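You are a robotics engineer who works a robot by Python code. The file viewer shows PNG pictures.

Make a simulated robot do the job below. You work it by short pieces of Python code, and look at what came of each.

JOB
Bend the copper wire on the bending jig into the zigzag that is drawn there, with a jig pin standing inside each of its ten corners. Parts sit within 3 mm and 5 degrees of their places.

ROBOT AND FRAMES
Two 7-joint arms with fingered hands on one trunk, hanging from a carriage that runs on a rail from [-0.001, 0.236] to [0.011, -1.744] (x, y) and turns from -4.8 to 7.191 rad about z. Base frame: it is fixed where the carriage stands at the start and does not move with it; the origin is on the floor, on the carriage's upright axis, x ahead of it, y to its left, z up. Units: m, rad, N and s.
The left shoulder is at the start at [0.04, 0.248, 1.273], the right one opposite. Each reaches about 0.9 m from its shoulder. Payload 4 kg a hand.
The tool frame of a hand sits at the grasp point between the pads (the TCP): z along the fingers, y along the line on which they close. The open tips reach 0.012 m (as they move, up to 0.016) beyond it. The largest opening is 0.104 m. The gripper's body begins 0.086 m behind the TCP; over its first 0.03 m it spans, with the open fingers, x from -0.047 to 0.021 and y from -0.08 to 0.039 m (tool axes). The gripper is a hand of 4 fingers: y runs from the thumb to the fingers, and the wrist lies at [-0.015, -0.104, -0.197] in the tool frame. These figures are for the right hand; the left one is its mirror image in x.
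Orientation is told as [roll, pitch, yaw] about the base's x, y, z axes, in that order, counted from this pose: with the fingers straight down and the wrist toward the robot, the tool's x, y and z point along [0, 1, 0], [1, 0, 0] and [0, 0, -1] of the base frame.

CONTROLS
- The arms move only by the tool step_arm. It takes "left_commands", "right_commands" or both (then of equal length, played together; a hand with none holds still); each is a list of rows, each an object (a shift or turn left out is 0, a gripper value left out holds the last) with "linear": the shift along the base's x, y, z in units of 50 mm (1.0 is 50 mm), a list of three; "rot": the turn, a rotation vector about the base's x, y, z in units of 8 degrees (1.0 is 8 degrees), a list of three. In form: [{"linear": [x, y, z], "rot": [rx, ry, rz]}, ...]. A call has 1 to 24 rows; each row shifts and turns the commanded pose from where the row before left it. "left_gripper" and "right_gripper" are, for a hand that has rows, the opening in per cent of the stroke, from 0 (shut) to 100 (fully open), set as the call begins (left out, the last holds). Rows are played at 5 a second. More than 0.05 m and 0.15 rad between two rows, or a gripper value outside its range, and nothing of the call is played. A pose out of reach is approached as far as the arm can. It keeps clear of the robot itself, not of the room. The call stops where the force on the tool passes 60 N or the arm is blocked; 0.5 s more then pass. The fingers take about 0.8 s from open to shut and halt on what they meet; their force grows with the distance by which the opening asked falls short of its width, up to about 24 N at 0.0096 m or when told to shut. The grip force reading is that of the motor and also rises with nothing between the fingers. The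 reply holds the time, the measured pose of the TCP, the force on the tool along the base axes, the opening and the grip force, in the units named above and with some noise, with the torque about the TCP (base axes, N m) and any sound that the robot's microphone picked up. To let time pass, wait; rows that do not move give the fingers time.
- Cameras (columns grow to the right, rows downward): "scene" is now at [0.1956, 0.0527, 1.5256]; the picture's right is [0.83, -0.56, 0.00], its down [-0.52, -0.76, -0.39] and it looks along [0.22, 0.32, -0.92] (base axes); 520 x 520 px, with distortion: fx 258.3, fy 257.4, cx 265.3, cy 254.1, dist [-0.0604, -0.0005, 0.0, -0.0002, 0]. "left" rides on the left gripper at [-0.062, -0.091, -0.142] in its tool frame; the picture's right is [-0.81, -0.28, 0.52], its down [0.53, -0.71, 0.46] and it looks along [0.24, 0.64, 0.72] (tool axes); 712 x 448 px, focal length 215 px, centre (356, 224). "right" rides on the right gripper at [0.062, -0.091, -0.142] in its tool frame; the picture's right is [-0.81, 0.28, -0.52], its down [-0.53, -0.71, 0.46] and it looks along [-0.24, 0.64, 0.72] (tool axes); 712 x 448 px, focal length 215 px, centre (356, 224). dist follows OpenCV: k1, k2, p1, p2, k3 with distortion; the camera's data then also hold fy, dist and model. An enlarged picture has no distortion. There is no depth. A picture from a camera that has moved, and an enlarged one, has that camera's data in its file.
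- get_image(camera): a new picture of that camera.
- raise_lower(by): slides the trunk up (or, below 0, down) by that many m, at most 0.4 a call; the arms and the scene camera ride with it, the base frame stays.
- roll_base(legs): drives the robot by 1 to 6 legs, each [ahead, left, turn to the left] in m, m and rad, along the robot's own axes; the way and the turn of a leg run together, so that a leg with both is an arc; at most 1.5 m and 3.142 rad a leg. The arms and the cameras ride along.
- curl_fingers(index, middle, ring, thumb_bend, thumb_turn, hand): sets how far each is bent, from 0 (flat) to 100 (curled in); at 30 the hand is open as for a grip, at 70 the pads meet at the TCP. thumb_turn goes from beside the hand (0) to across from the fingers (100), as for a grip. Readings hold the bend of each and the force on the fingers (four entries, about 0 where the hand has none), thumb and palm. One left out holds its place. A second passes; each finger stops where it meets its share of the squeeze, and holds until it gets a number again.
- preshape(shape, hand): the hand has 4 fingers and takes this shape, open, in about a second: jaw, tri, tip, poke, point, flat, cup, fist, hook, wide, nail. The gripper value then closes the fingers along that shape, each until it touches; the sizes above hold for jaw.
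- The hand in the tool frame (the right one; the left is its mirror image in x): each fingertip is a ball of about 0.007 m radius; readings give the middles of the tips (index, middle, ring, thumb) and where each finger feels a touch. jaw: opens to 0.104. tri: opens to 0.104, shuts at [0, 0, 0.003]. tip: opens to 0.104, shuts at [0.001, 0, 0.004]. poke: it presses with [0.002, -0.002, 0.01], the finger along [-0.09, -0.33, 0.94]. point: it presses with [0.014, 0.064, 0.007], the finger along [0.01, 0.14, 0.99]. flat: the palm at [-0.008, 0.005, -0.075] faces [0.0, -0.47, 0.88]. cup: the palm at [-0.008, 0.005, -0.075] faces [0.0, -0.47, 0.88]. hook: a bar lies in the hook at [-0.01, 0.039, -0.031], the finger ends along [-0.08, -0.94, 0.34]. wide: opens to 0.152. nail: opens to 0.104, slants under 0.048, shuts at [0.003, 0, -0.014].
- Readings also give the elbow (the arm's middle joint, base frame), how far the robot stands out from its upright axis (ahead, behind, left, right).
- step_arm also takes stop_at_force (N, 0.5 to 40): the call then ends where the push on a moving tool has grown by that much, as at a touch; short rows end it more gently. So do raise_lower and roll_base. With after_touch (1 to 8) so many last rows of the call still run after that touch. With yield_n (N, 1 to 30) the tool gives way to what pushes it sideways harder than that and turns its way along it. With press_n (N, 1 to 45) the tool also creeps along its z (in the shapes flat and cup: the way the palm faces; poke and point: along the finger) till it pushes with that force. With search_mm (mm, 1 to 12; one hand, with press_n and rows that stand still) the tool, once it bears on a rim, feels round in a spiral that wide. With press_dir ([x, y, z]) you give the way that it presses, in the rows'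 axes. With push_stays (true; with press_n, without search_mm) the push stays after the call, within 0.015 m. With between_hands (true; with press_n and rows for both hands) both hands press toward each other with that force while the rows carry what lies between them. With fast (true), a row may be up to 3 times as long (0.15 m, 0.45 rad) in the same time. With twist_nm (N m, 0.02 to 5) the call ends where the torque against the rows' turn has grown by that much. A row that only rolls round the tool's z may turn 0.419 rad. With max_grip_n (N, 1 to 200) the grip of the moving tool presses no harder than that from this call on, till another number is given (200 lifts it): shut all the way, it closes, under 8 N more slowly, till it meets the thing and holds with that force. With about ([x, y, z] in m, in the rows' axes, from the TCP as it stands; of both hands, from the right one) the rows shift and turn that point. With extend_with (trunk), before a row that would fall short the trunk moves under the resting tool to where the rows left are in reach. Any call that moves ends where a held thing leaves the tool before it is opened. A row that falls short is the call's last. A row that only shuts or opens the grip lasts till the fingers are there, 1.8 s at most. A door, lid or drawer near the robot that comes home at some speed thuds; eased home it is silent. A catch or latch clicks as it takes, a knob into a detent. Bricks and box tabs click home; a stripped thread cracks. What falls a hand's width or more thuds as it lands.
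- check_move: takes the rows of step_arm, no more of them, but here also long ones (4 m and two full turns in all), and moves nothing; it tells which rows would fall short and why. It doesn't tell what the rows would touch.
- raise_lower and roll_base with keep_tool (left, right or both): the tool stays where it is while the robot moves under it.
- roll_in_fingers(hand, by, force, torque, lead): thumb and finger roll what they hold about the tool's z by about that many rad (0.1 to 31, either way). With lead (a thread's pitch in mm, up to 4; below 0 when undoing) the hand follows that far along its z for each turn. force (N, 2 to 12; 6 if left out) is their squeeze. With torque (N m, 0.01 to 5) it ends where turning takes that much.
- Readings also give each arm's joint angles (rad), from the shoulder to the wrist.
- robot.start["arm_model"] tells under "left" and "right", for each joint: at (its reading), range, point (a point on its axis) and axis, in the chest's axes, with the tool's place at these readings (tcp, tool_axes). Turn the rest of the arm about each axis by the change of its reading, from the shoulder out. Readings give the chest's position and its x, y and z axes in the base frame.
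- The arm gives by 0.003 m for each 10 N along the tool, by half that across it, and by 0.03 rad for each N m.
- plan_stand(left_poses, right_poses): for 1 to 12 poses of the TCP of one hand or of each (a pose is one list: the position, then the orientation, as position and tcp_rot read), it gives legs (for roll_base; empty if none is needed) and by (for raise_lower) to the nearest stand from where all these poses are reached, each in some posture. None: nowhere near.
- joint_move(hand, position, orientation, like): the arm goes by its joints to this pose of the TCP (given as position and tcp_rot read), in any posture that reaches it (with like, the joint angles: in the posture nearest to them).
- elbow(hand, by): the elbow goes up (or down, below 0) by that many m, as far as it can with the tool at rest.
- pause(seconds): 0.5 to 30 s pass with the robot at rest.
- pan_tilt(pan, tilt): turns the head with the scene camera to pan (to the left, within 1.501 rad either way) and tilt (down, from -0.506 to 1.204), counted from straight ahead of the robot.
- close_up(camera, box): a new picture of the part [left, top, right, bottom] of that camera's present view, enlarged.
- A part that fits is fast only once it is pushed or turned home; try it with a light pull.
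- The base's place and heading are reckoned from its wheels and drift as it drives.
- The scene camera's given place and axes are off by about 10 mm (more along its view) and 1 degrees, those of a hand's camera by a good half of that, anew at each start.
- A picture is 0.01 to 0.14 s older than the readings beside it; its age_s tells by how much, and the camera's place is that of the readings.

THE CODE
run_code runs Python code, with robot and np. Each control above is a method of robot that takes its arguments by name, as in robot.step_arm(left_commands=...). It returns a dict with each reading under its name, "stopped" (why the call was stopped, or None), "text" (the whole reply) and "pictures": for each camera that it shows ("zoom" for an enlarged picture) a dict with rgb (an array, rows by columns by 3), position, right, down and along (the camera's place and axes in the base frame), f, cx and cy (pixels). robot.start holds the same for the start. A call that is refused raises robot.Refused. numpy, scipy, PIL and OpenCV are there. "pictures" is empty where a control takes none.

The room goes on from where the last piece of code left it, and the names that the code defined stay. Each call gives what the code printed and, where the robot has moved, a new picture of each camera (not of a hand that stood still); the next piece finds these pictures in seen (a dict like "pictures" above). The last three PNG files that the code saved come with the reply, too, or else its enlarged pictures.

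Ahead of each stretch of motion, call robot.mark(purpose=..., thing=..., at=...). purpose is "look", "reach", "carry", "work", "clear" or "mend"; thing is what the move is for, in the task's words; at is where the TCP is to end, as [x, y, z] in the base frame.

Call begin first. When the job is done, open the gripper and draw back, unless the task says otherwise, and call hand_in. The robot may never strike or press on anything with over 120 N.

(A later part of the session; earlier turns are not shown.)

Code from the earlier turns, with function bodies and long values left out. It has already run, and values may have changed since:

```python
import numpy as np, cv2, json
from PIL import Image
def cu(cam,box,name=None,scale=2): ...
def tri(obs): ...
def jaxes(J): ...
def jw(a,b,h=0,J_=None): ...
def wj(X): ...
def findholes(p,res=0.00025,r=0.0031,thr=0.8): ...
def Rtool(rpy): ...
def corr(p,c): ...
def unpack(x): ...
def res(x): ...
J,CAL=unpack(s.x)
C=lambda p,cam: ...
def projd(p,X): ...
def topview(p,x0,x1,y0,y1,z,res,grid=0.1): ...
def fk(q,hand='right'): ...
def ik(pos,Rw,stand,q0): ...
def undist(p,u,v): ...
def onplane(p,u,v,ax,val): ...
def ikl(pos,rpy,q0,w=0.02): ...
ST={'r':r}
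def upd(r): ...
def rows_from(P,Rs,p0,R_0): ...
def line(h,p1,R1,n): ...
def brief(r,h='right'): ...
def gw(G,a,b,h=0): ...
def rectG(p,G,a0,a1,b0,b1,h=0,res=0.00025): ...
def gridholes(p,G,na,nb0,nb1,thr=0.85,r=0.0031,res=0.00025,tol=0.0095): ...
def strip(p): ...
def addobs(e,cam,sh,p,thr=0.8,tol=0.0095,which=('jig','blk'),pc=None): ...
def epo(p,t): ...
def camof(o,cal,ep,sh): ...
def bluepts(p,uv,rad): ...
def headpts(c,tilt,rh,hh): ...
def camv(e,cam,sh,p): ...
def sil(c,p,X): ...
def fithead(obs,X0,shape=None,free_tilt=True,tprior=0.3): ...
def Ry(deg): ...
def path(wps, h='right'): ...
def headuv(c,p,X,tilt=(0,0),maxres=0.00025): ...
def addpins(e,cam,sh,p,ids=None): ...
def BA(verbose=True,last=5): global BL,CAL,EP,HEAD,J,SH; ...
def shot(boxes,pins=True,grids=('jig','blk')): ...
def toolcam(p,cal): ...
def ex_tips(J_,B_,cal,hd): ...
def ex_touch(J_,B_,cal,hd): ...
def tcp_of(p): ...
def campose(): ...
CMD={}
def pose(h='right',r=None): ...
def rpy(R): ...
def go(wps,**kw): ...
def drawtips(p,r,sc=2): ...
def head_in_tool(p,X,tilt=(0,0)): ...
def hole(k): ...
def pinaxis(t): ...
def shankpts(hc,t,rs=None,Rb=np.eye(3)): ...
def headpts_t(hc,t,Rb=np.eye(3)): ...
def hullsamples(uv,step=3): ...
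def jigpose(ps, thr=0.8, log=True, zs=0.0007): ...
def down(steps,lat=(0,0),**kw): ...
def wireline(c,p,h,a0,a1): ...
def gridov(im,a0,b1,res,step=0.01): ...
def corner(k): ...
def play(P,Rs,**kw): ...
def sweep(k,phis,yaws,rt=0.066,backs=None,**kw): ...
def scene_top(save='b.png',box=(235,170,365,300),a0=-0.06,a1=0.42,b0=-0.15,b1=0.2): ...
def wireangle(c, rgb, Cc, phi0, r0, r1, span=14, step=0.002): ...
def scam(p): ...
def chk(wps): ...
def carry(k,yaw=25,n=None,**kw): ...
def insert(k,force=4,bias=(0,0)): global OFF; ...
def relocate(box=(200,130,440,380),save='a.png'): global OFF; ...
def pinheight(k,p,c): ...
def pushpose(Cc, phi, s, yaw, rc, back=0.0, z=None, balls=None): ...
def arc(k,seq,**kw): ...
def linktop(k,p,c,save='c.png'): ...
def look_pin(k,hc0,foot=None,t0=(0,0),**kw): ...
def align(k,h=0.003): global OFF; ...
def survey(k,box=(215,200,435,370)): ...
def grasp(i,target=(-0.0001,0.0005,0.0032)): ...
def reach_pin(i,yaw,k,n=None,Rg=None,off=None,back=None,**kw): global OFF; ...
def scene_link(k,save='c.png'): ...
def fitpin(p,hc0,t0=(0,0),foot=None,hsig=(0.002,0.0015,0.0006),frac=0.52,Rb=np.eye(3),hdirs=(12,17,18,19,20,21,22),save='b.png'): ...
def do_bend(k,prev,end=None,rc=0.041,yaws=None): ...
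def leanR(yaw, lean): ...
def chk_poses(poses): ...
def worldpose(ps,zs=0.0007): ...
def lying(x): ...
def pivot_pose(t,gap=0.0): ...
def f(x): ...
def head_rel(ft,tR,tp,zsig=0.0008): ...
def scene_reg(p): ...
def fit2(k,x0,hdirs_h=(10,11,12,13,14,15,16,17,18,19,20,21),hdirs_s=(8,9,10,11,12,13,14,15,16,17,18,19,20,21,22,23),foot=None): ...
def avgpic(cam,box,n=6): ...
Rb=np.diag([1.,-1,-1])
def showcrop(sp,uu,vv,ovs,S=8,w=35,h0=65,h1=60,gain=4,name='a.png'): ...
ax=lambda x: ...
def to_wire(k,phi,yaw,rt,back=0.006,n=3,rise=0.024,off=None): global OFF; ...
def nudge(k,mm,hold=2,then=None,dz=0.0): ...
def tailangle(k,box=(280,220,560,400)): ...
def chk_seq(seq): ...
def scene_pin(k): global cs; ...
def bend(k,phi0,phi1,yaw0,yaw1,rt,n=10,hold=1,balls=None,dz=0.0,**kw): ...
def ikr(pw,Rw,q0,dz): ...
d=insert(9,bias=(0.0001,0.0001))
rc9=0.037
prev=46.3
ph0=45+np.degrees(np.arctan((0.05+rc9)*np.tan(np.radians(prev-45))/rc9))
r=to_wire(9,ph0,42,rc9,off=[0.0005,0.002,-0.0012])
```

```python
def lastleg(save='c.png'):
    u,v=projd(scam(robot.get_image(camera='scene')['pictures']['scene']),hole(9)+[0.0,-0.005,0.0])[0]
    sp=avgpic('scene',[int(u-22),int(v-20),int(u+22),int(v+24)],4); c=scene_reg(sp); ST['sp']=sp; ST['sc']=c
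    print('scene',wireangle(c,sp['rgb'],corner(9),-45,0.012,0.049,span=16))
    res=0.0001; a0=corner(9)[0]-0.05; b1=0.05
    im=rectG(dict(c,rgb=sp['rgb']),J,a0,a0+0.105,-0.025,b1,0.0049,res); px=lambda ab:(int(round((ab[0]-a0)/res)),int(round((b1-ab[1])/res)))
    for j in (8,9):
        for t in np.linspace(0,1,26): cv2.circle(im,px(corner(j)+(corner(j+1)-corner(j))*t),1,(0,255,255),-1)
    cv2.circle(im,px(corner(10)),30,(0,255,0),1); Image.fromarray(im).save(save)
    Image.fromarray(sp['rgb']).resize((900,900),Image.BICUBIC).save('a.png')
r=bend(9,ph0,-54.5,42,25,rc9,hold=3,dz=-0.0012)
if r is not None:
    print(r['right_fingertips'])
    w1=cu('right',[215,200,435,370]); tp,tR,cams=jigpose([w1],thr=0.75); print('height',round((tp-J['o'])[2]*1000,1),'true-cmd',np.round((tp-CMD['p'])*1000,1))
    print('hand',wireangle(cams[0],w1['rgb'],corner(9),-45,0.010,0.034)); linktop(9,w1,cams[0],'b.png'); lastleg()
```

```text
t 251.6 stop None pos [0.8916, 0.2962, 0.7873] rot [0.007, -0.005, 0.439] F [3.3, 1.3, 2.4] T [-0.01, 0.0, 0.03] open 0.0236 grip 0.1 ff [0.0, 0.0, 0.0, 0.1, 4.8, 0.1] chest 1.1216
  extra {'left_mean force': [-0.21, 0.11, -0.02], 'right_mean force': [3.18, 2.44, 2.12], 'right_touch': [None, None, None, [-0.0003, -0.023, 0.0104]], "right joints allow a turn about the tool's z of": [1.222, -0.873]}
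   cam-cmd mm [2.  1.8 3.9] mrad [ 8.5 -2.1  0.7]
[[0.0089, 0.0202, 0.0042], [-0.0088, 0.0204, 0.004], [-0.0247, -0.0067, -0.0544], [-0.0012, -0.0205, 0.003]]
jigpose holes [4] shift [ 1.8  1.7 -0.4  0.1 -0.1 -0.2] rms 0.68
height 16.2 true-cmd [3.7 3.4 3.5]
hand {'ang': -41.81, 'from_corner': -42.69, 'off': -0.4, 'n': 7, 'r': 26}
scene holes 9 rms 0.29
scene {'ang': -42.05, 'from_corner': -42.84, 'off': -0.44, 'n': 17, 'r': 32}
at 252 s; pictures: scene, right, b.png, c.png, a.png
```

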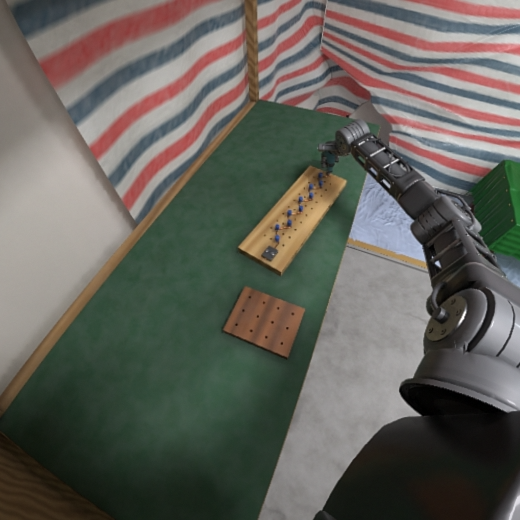

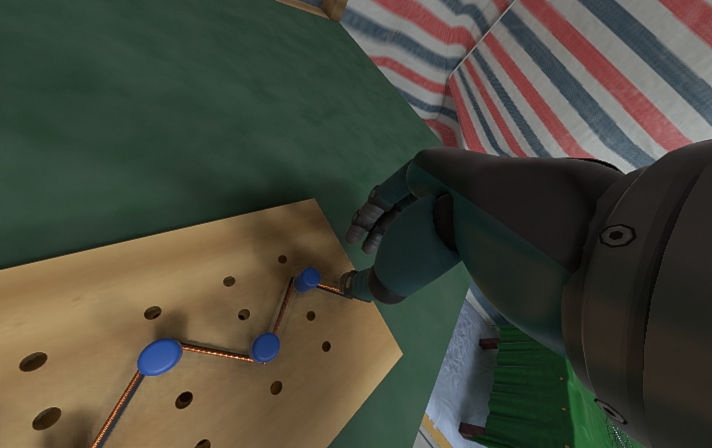

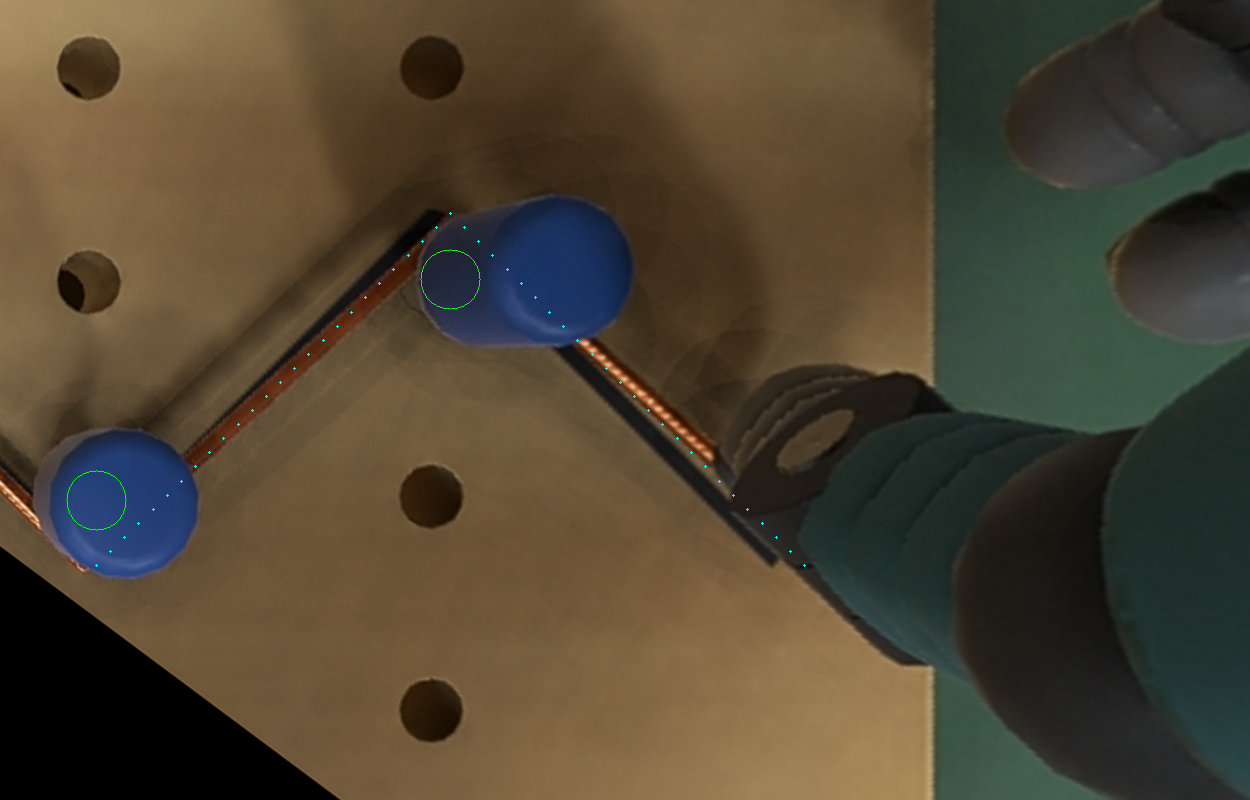

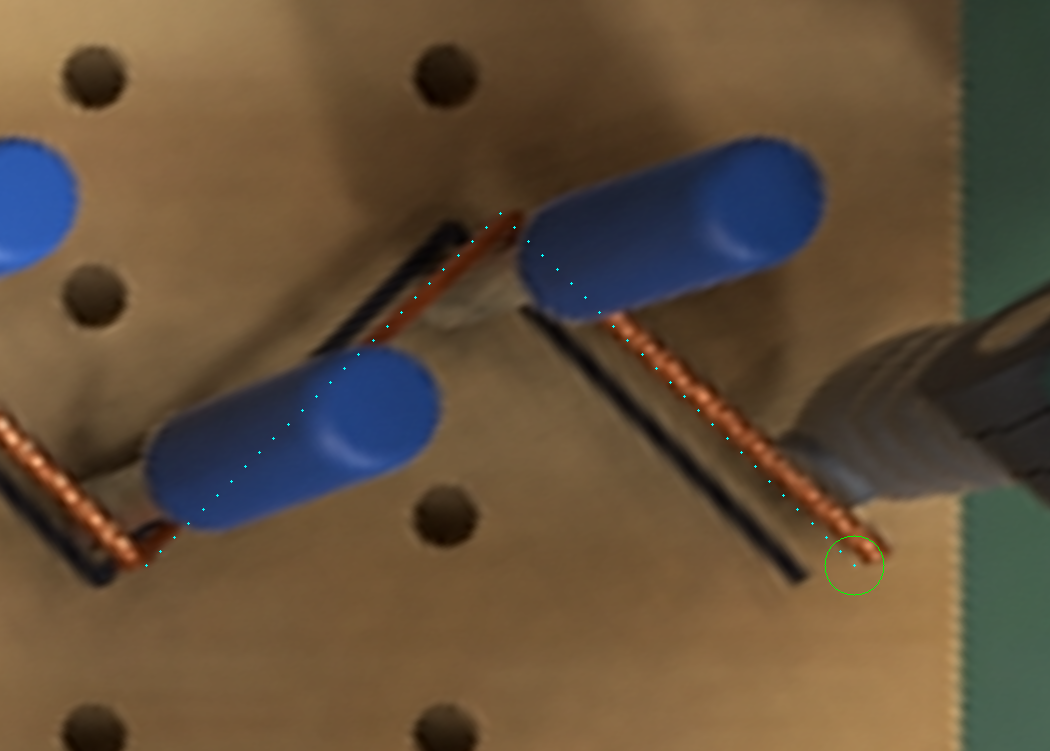

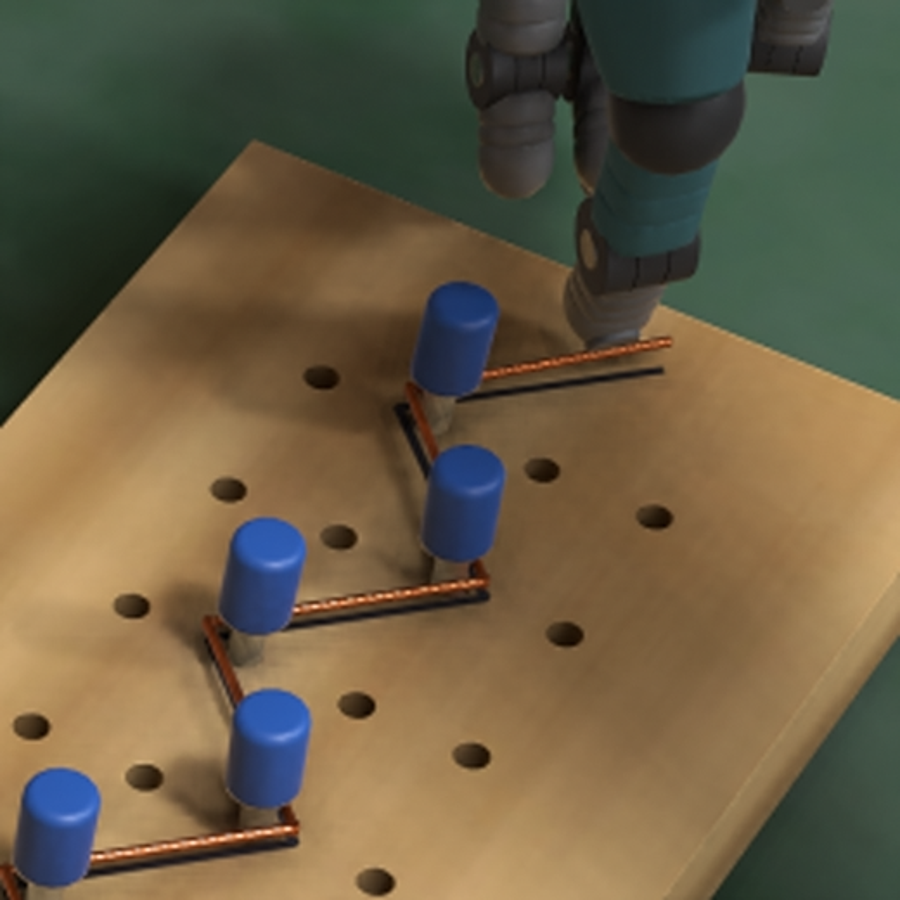

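```python
def meas9():
    w1=cu('right',[215,200,435,370]); tp,tR,cams=jigpose([w1],thr=0.75); print('height',round((tp-J['o'])[2]*1000,1),'true-cmd',np.round((tp-CMD['p'])*1000,1))
    print('hand',wireangle(cams[0],w1['rgb'],corner(9),-45,0.010,0.034)); lastleg()
r=nudge(9,1.4,hold=2); print(r['right_fingertips']); meas9()
```

```text
t 252.5 stop None pos [0.8915, 0.2963, 0.786] rot [0.007, -0.005, 0.439] F [3.6, 1.0, 2.8] T [0.0, 0.01, 0.02] open 0.0245 grip 0.1 ff [0.1, 0.0, 0.0, 0.1, 5.0, 0.0] chest 1.1216
  extra {'left_mean force': [0.27, -0.24, 0.02], 'right_mean force': [4.74, 1.41, 2.59], 'right_touch': [None, None, None, [0.0027, -0.024, 0.0111]], "right joints allow a turn about the tool's z of": [1.222, -0.873]}
   cam-cmd mm [4.5 2.9 3.4] mrad [ 8.9 -2.6  2.1]
[[0.0089, 0.0202, 0.0042], [-0.0088, 0.0204, 0.004], [-0.0247, -0.0067, -0.0544], [-0.0004, -0.0209, 0.0029]]
jigpose holes [4] shift [ 0.3  0.1  0.1  0.2  0.2 -1.4] rms 0.28
height 16.1 true-cmd [4.7 3.  3.4]
hand {'ang': -42.58, 'from_corner': -44.69, 'off': -0.92, 'n': 8, 'r': 25}
scene holes 9 rms 0.31
scene {'ang': -44.1, 'from_corner': -44.92, 'off': -0.47, 'n': 16, 'r': 33}
at 253 s; pictures: scene, c.png, a.png
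```

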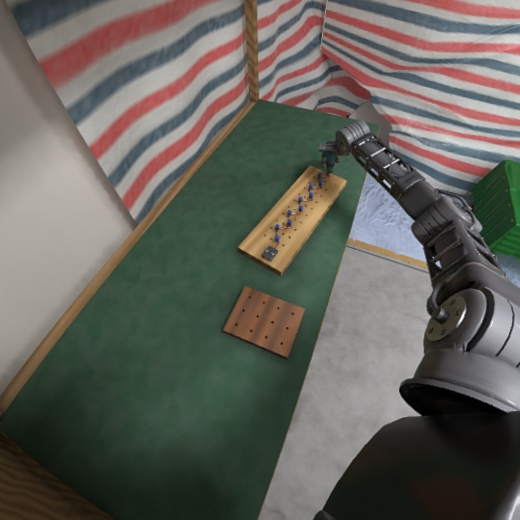

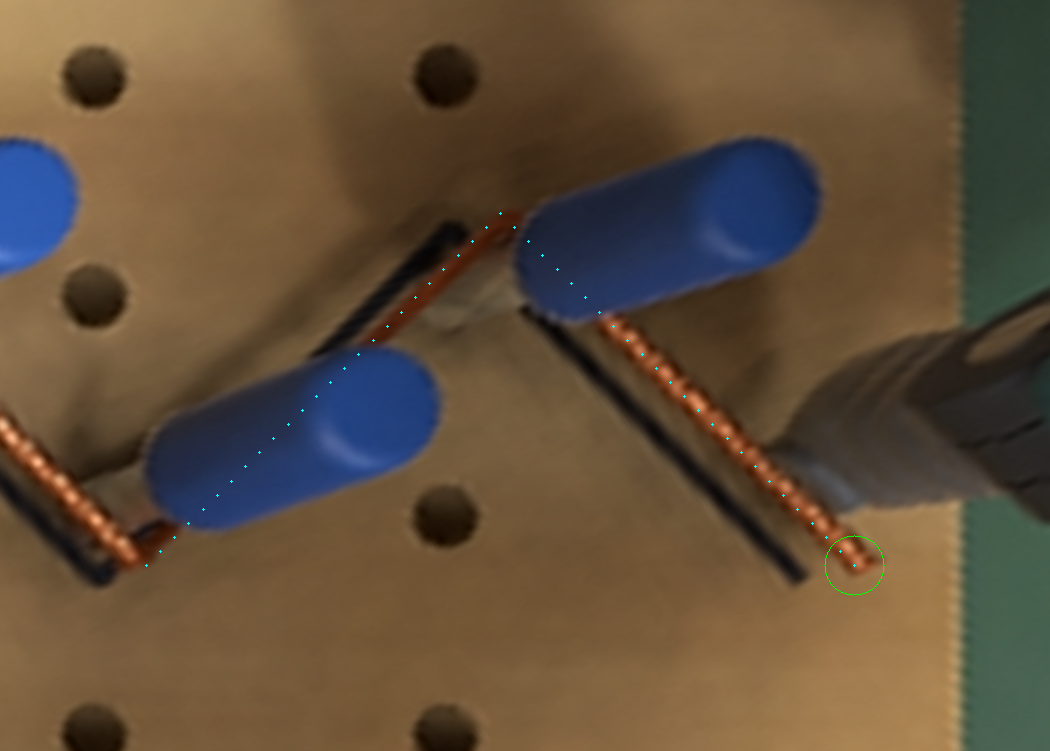

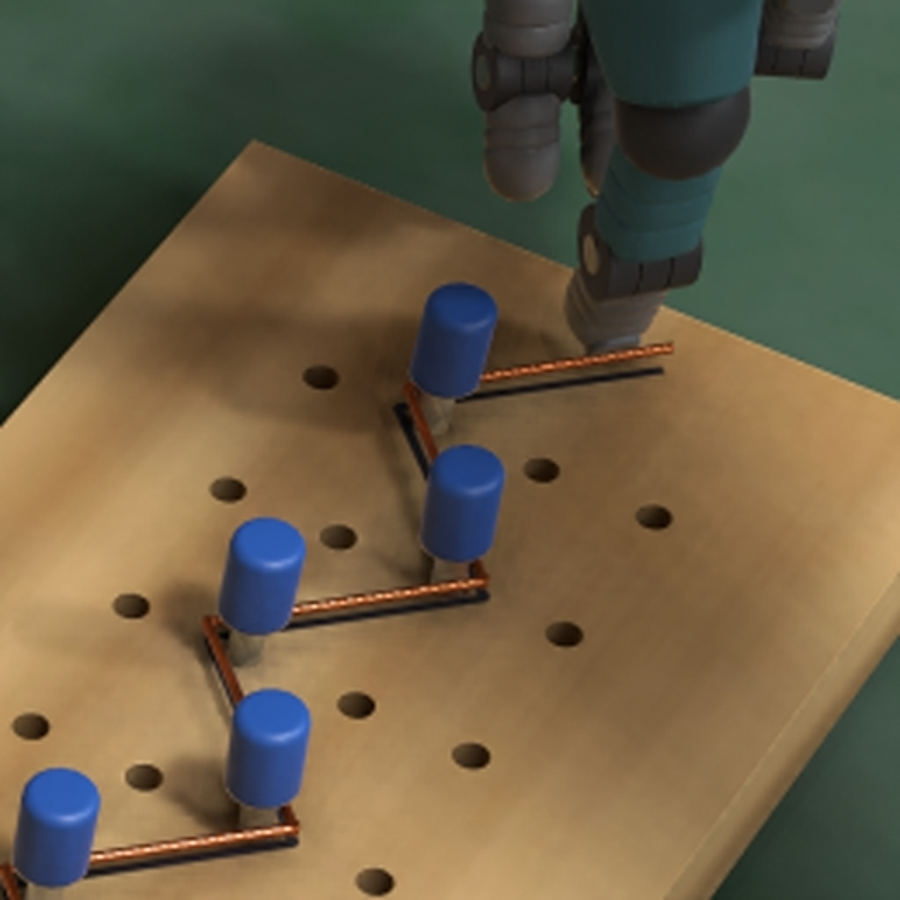

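```python
ex,ey=jaxes(J); nb=(ex+ey)/np.sqrt(2); p=CMD['p'].copy()
P=[p+0.012*nb+[0,0,0.003],p+0.015*nb+[0,0,0.014],p+0.014*nb+[0,0,0.036],p+0.010*nb+[0,0,0.05]]
robot.mark(purpose='clear',thing='copper wire',at=[float(v_) for v_ in P[-1]])
r=play(P,[CMD['R']]*4); lastleg()
```

```text
t 253.7 stop None pos [0.8965, 0.3004, 0.8313] rot [0.009, 0.0, 0.439] F [-0.8, -0.7, 0.0] T [0.02, 0.01, 0.03] open 0.0235 grip 0.0 ff [0.0, 0.1, 0.0, 0.1, 0.0, 0.0] chest 1.1217
  extra {"right joints allow a turn about the tool's z of": [1.222, -0.873]}
   cam-cmd mm [-0.2  1.6 -1.5] mrad [6.3 2.2 0.9]
scene holes 10 rms 0.31
scene {'ang': -44.44, 'from_corner': -45.18, 'off': -0.41, 'n': 17, 'r': 32}
at 254 s; pictures: scene, right, c.png, a.png
```

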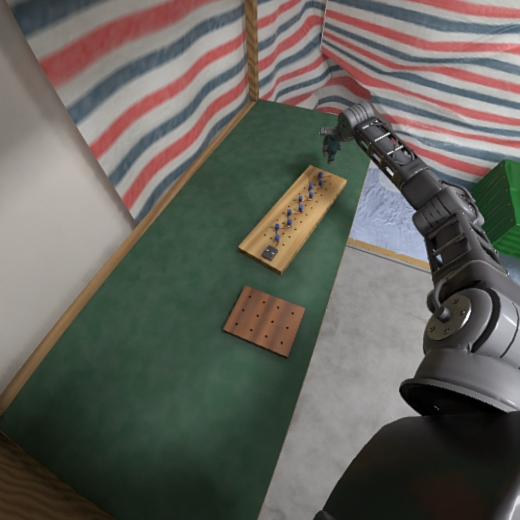

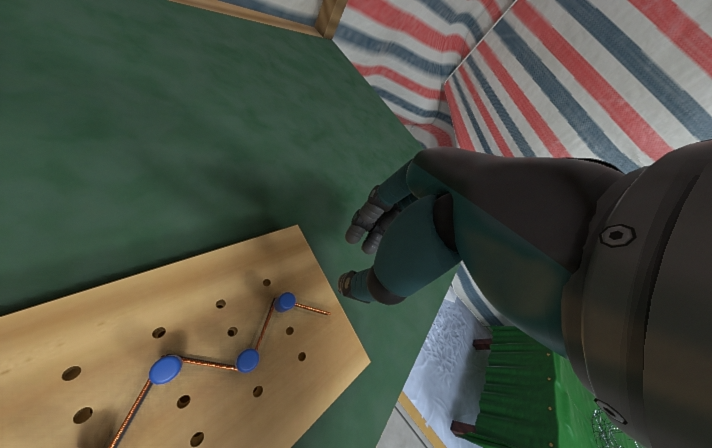

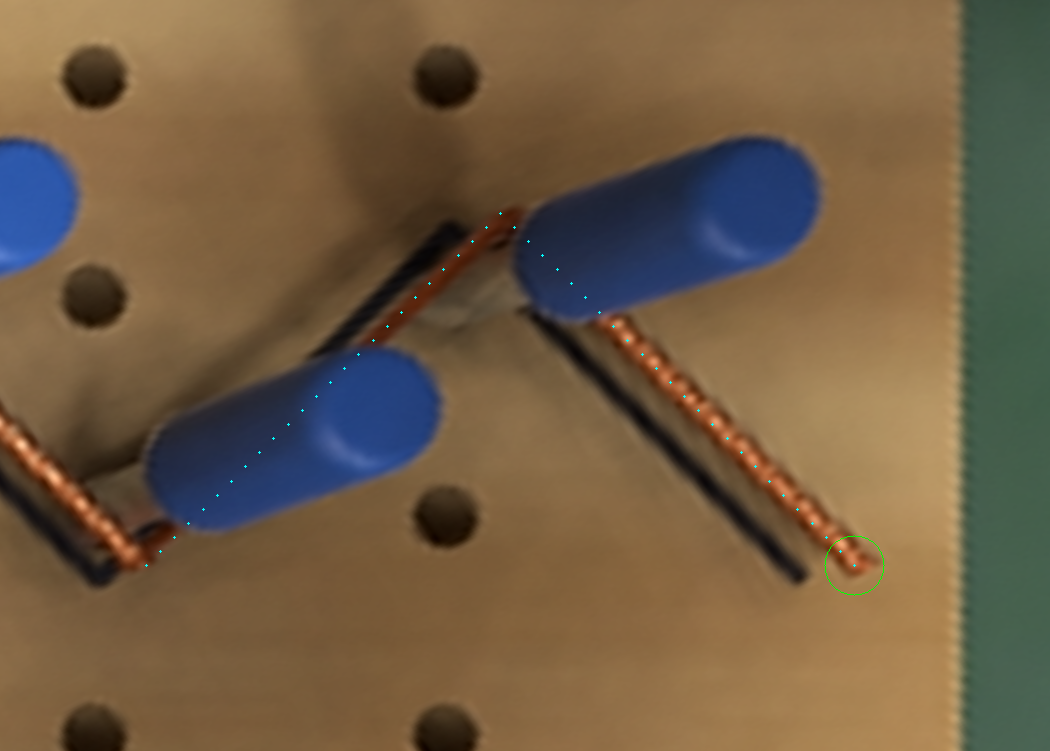

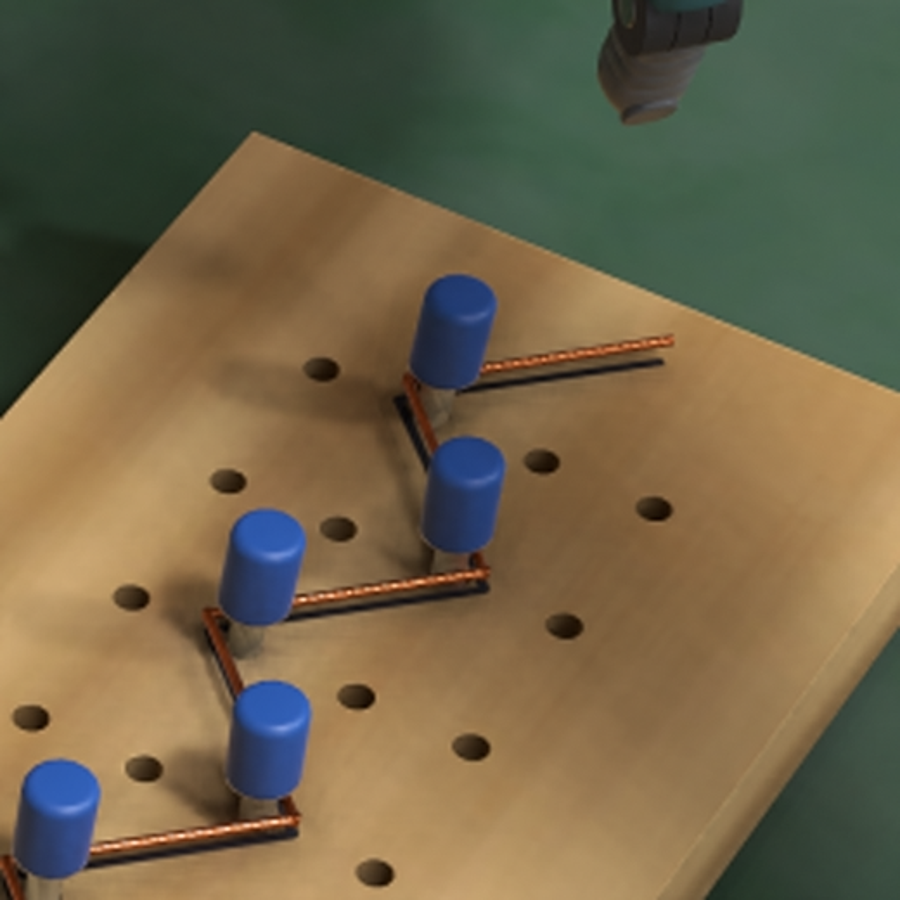

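```python
sc0=scam(robot.get_image(camera='scene')['pictures']['scene'])
tiles=[]; HP={}
for grp in ([0,1,2],[3,4,5,6],[7,8,9]):
    uv=projd(sc0,np.array([hole(j)+[0,0,0.012] for j in grp])); u,v=uv.mean(0); hw=24
    sp=avgpic('scene',[int(u-hw),int(v-hw),int(u+hw),int(v+hw)],4); c=scene_reg(sp); im=np.array(Image.fromarray(sp['rgb']).resize((780,780),Image.BICUBIC))
    for j in grp:
        X=hole(j)+[0,0,0.018]
        for a_,b_ in hullsamples(projd(c,headpts_t(X,np.zeros(2),Rb)),3)[0]: cv2.circle(im,(int((a_+.5)*1.5),int((b_+.5)*1.5)),1,(255,0,0),-1)
        s=1 if j%2==0 else -1
        for t in np.linspace(0,1,13):
            q=corner(j)+(corner(j+1)-corner(j))*t; a_,b_=projd(c,jw(q[0],q[1],0.0049))[0]; cv2.circle(im,(int((a_+.5)*1.5),int((b_+.5)*1.5)),1,(0,255,255),-1)
        print(j+1,'head',pinheight(j,sp,c),'leg after',wireangle(c,sp['rgb'],corner(j),45*s,0.004,0.048))
    tiles.append(im)
Image.fromarray(np.hstack(tiles[:2])).save('a.png'); Image.fromarray(tiles[2]).save('b.png')
u,v=projd(sc0,hole(4))[0]; sp=cu('scene',[int(u-62),int(v-56),int(u+62),int(v+68)]); Image.fromarray(sp['rgb']).resize((1200,1200),Image.BICUBIC).save('c.png')
```

```text
scene holes 10 rms 0.3
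1 head None leg after {'ang': 45.79, 'from_corner': 45.85, 'off': 0.04, 'n': 10, 'r': 37}
2 head None leg after {'ang': -46.26, 'from_corner': -47.1, 'off': -0.42, 'n': 17, 'r': 29}
3 head None leg after {'ang': 44.68, 'from_corner': 45.72, 'off': 0.69, 'n': 9, 'r': 38}
scene holes 17 rms 0.42
4 head [ 0.2 -0.6 18.4] leg after {'ang': -45.66, 'from_corner': -48.02, 'off': -1.24, 'n': 17, 'r': 30}
5 head None leg after {'ang': 46.41, 'from_corner': 46.24, 'off': -0.1, 'n': 10, 'r': 35}
6 head [ 0.1 -0.6 18.2] leg after {'ang': -45.35, 'from_corner': -48.12, 'off': -1.45, 'n': 17, 'r': 30}
7 head None leg after {'ang': 45.88, 'from_corner': 46.81, 'off': 0.57, 'n': 9, 'r': 35}
scene holes 12 rms 0.28
8 head None leg after {'ang': -44.59, 'from_corner': -47.28, 'off': -1.41, 'n': 17, 'r': 30}
9 head None leg after {'ang': 42.69, 'from_corner': 44.62, 'off': 1.18, 'n': 9, 'r': 35}
10 head [ 0.1 -0.7 19.2] leg after {'ang': -44.05, 'from_corner': -45.18, 'off': -0.61, 'n': 16, 'r': 31}
at 254 s; pictures: a.png, b.png, c.png
```

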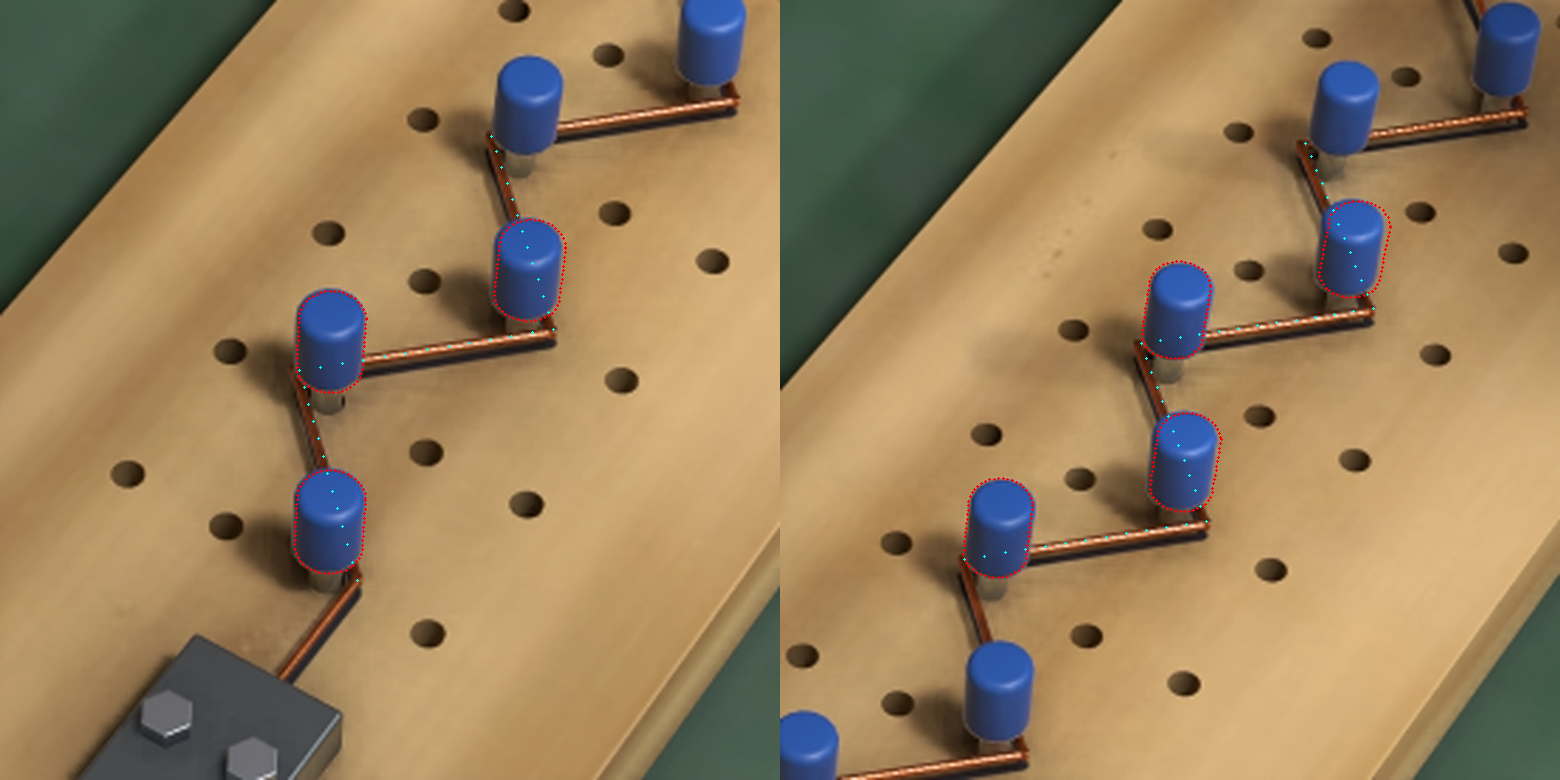

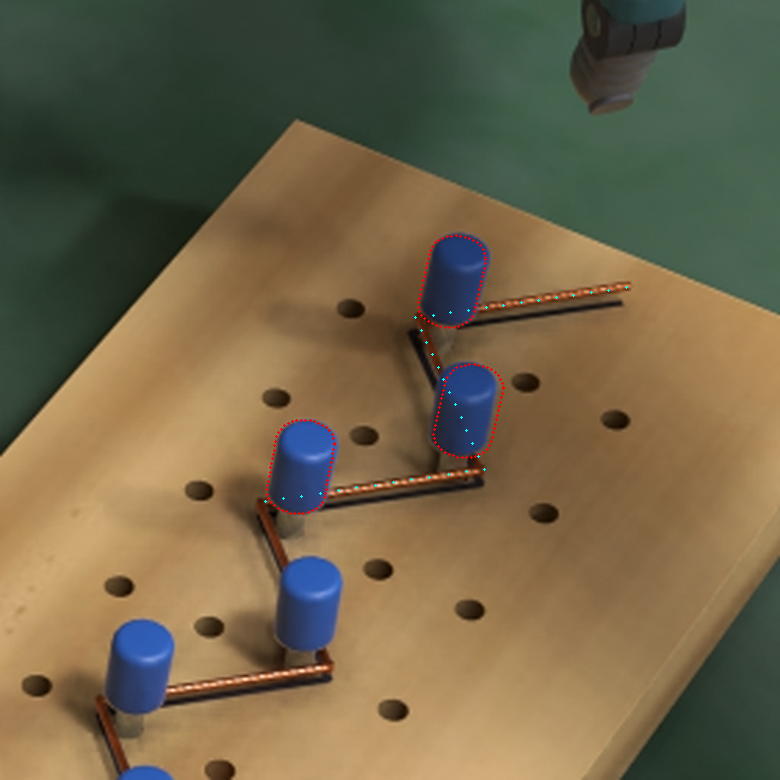

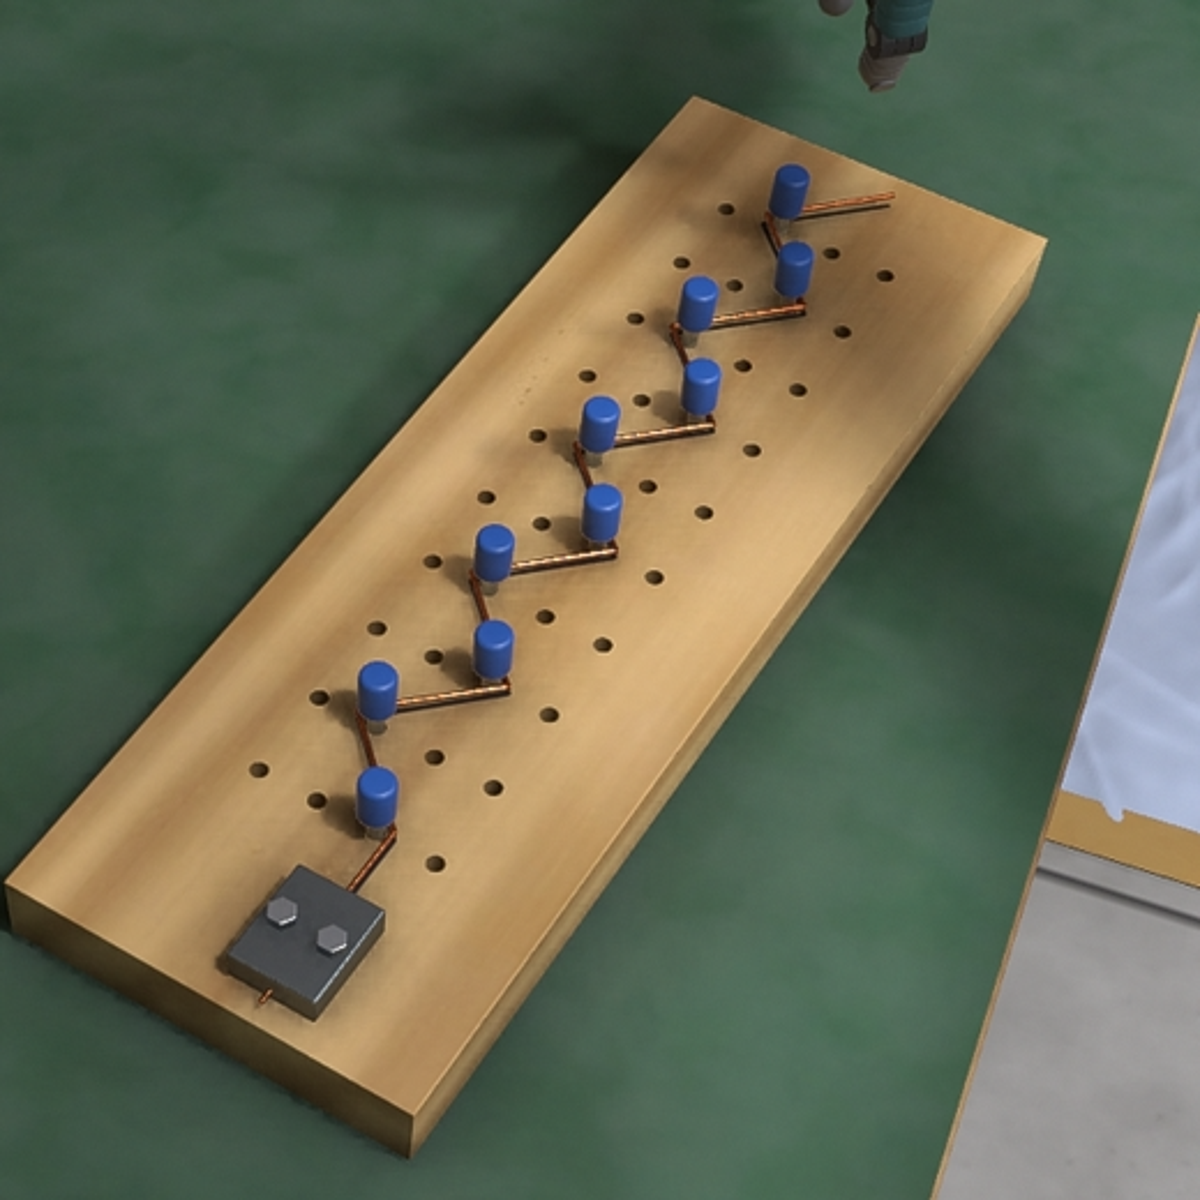

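```python
p=CMD['p'].copy(); tg=np.array([0.76,0.19,0.96])
robot.mark(purpose='clear',thing='bending jig',at=[float(v_) for v_ in tg])
wps=[(p+[-0.015,-0.012,0.04],CMD['R'],2),(tg,CMD['R'],6)]
if chk(wps):
    r=go(wps,right_gripper=100)
    sc0=scam(robot.get_image(camera='scene')['pictures']['scene'])
    u,v=projd(sc0,hole(4))[0]; sp=cu('scene',[int(u-62),int(v-56),int(u+62),int(v+68)]); Image.fromarray(sp['rgb']).resize((1040,1040),Image.BICUBIC).save('c.png')
    lastleg('b.png')
```

```text
t 255.8 stop None pos [0.7619, 0.1902, 0.9602] rot [0.009, -0.002, 0.439] F [-0.3, -0.2, 0.2] T [-0.01, -0.01, 0.03] open 0.0986 grip 0.1 ff [0.2, 0.0, 0.0, 0.1, 0.0, 0.0] chest 1.1218
  extra {"right joints allow a turn about the tool's z of": [1.047, -3.316]}
   cam-cmd mm [1.2 1.  0.9] mrad [ 7.2  1.4 -0.4] read-cmd [1.9 0.2 0.2]
scene holes 9 rms 0.28
scene {'ang': -44.26, 'from_corner': -45.05, 'off': -0.45, 'n': 17, 'r': 32}
at 256 s; pictures: scene, right, c.png, b.png, a.png
```

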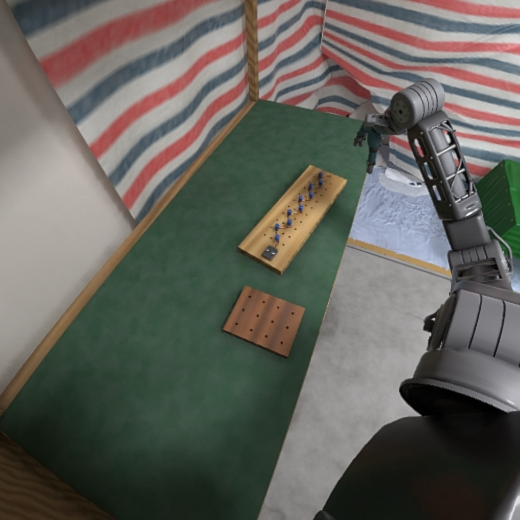

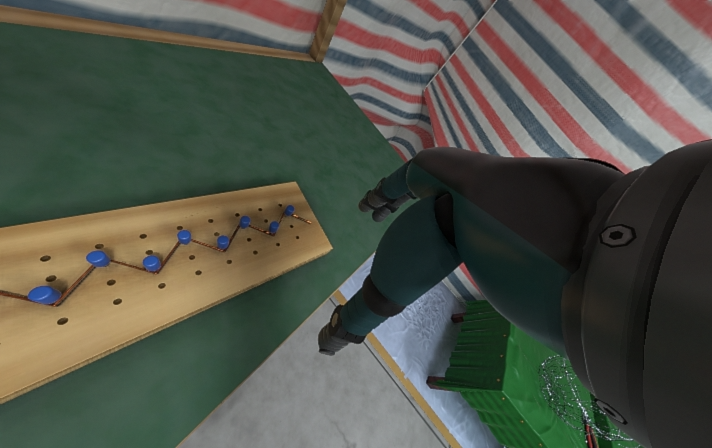

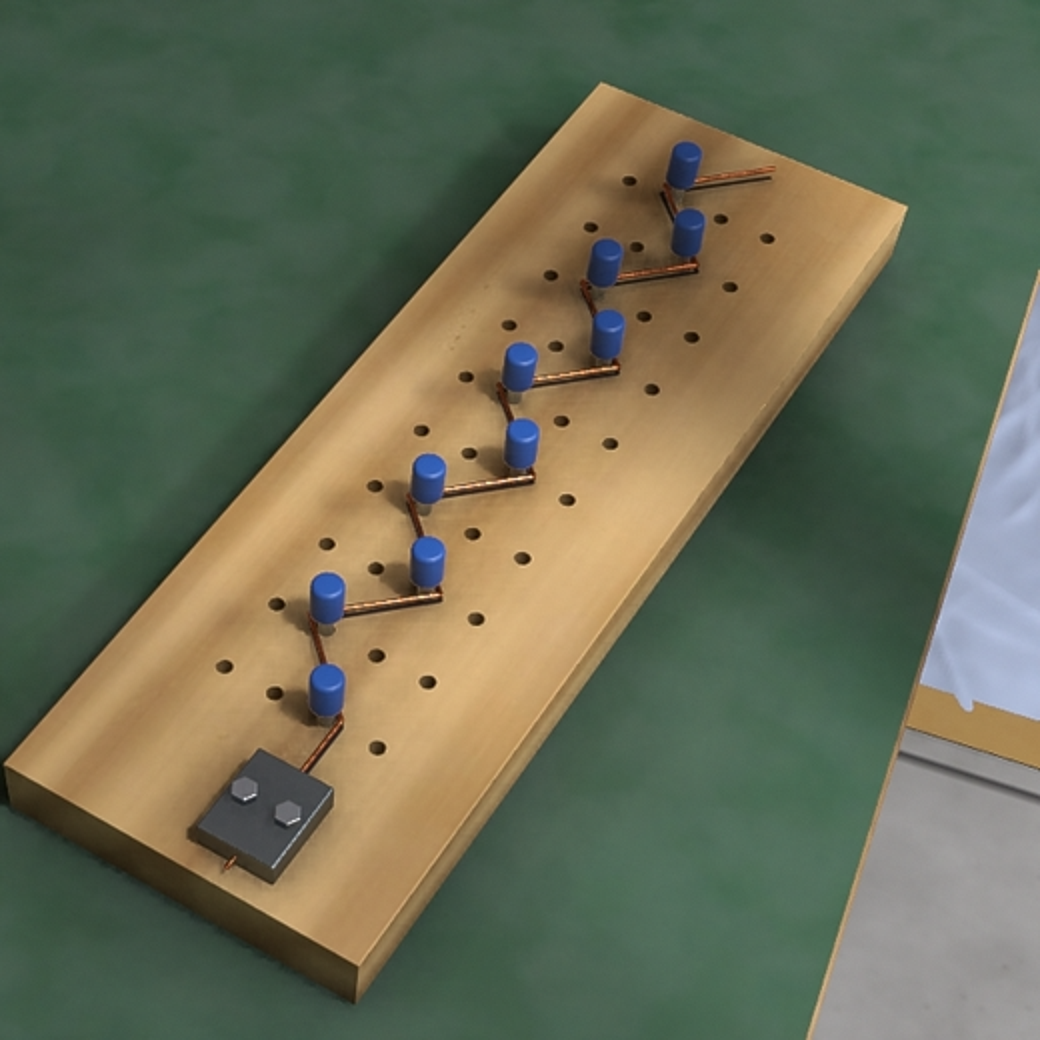

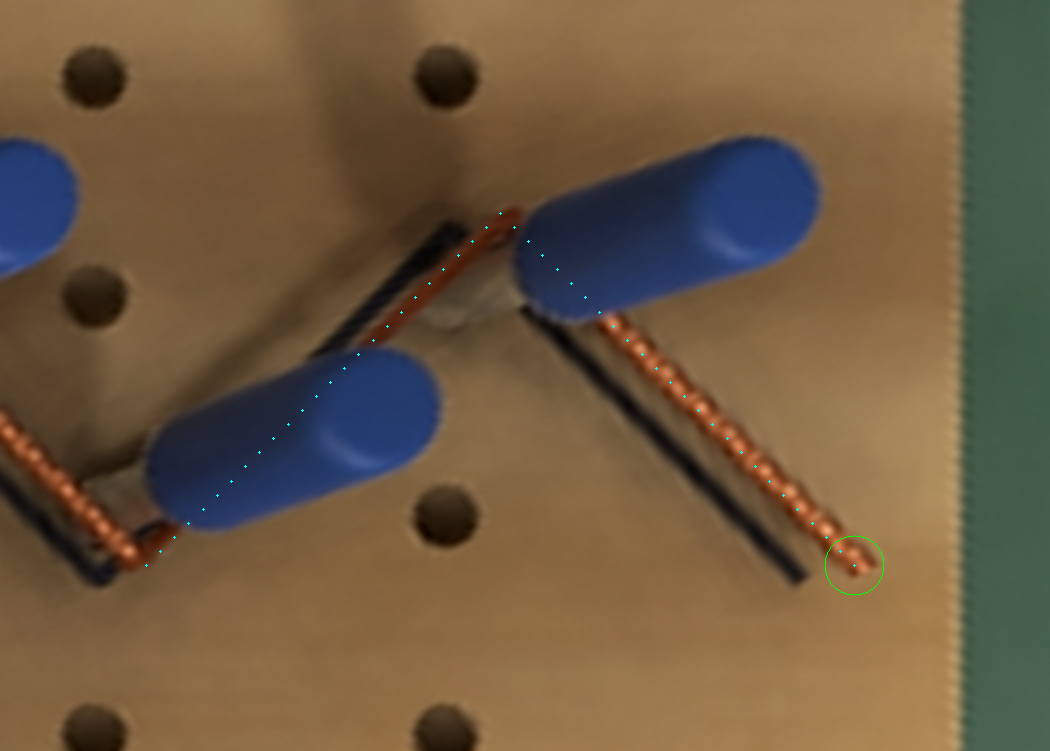

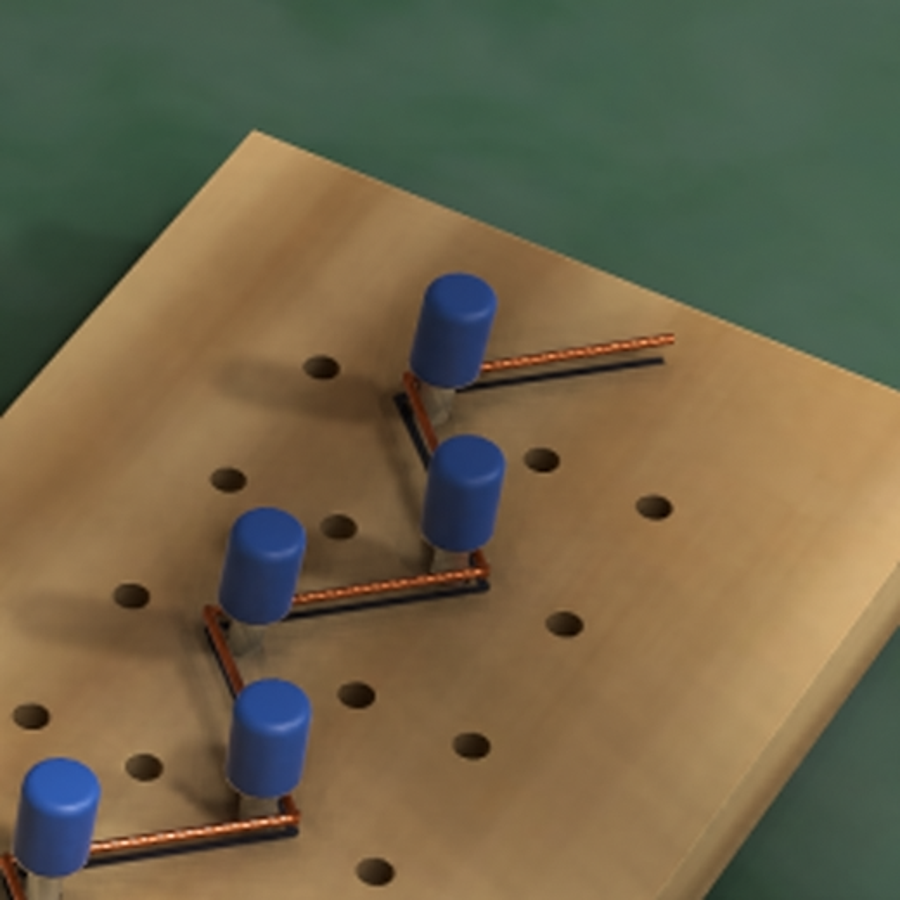

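Request:
hand_in()

```text
Handed in.
```

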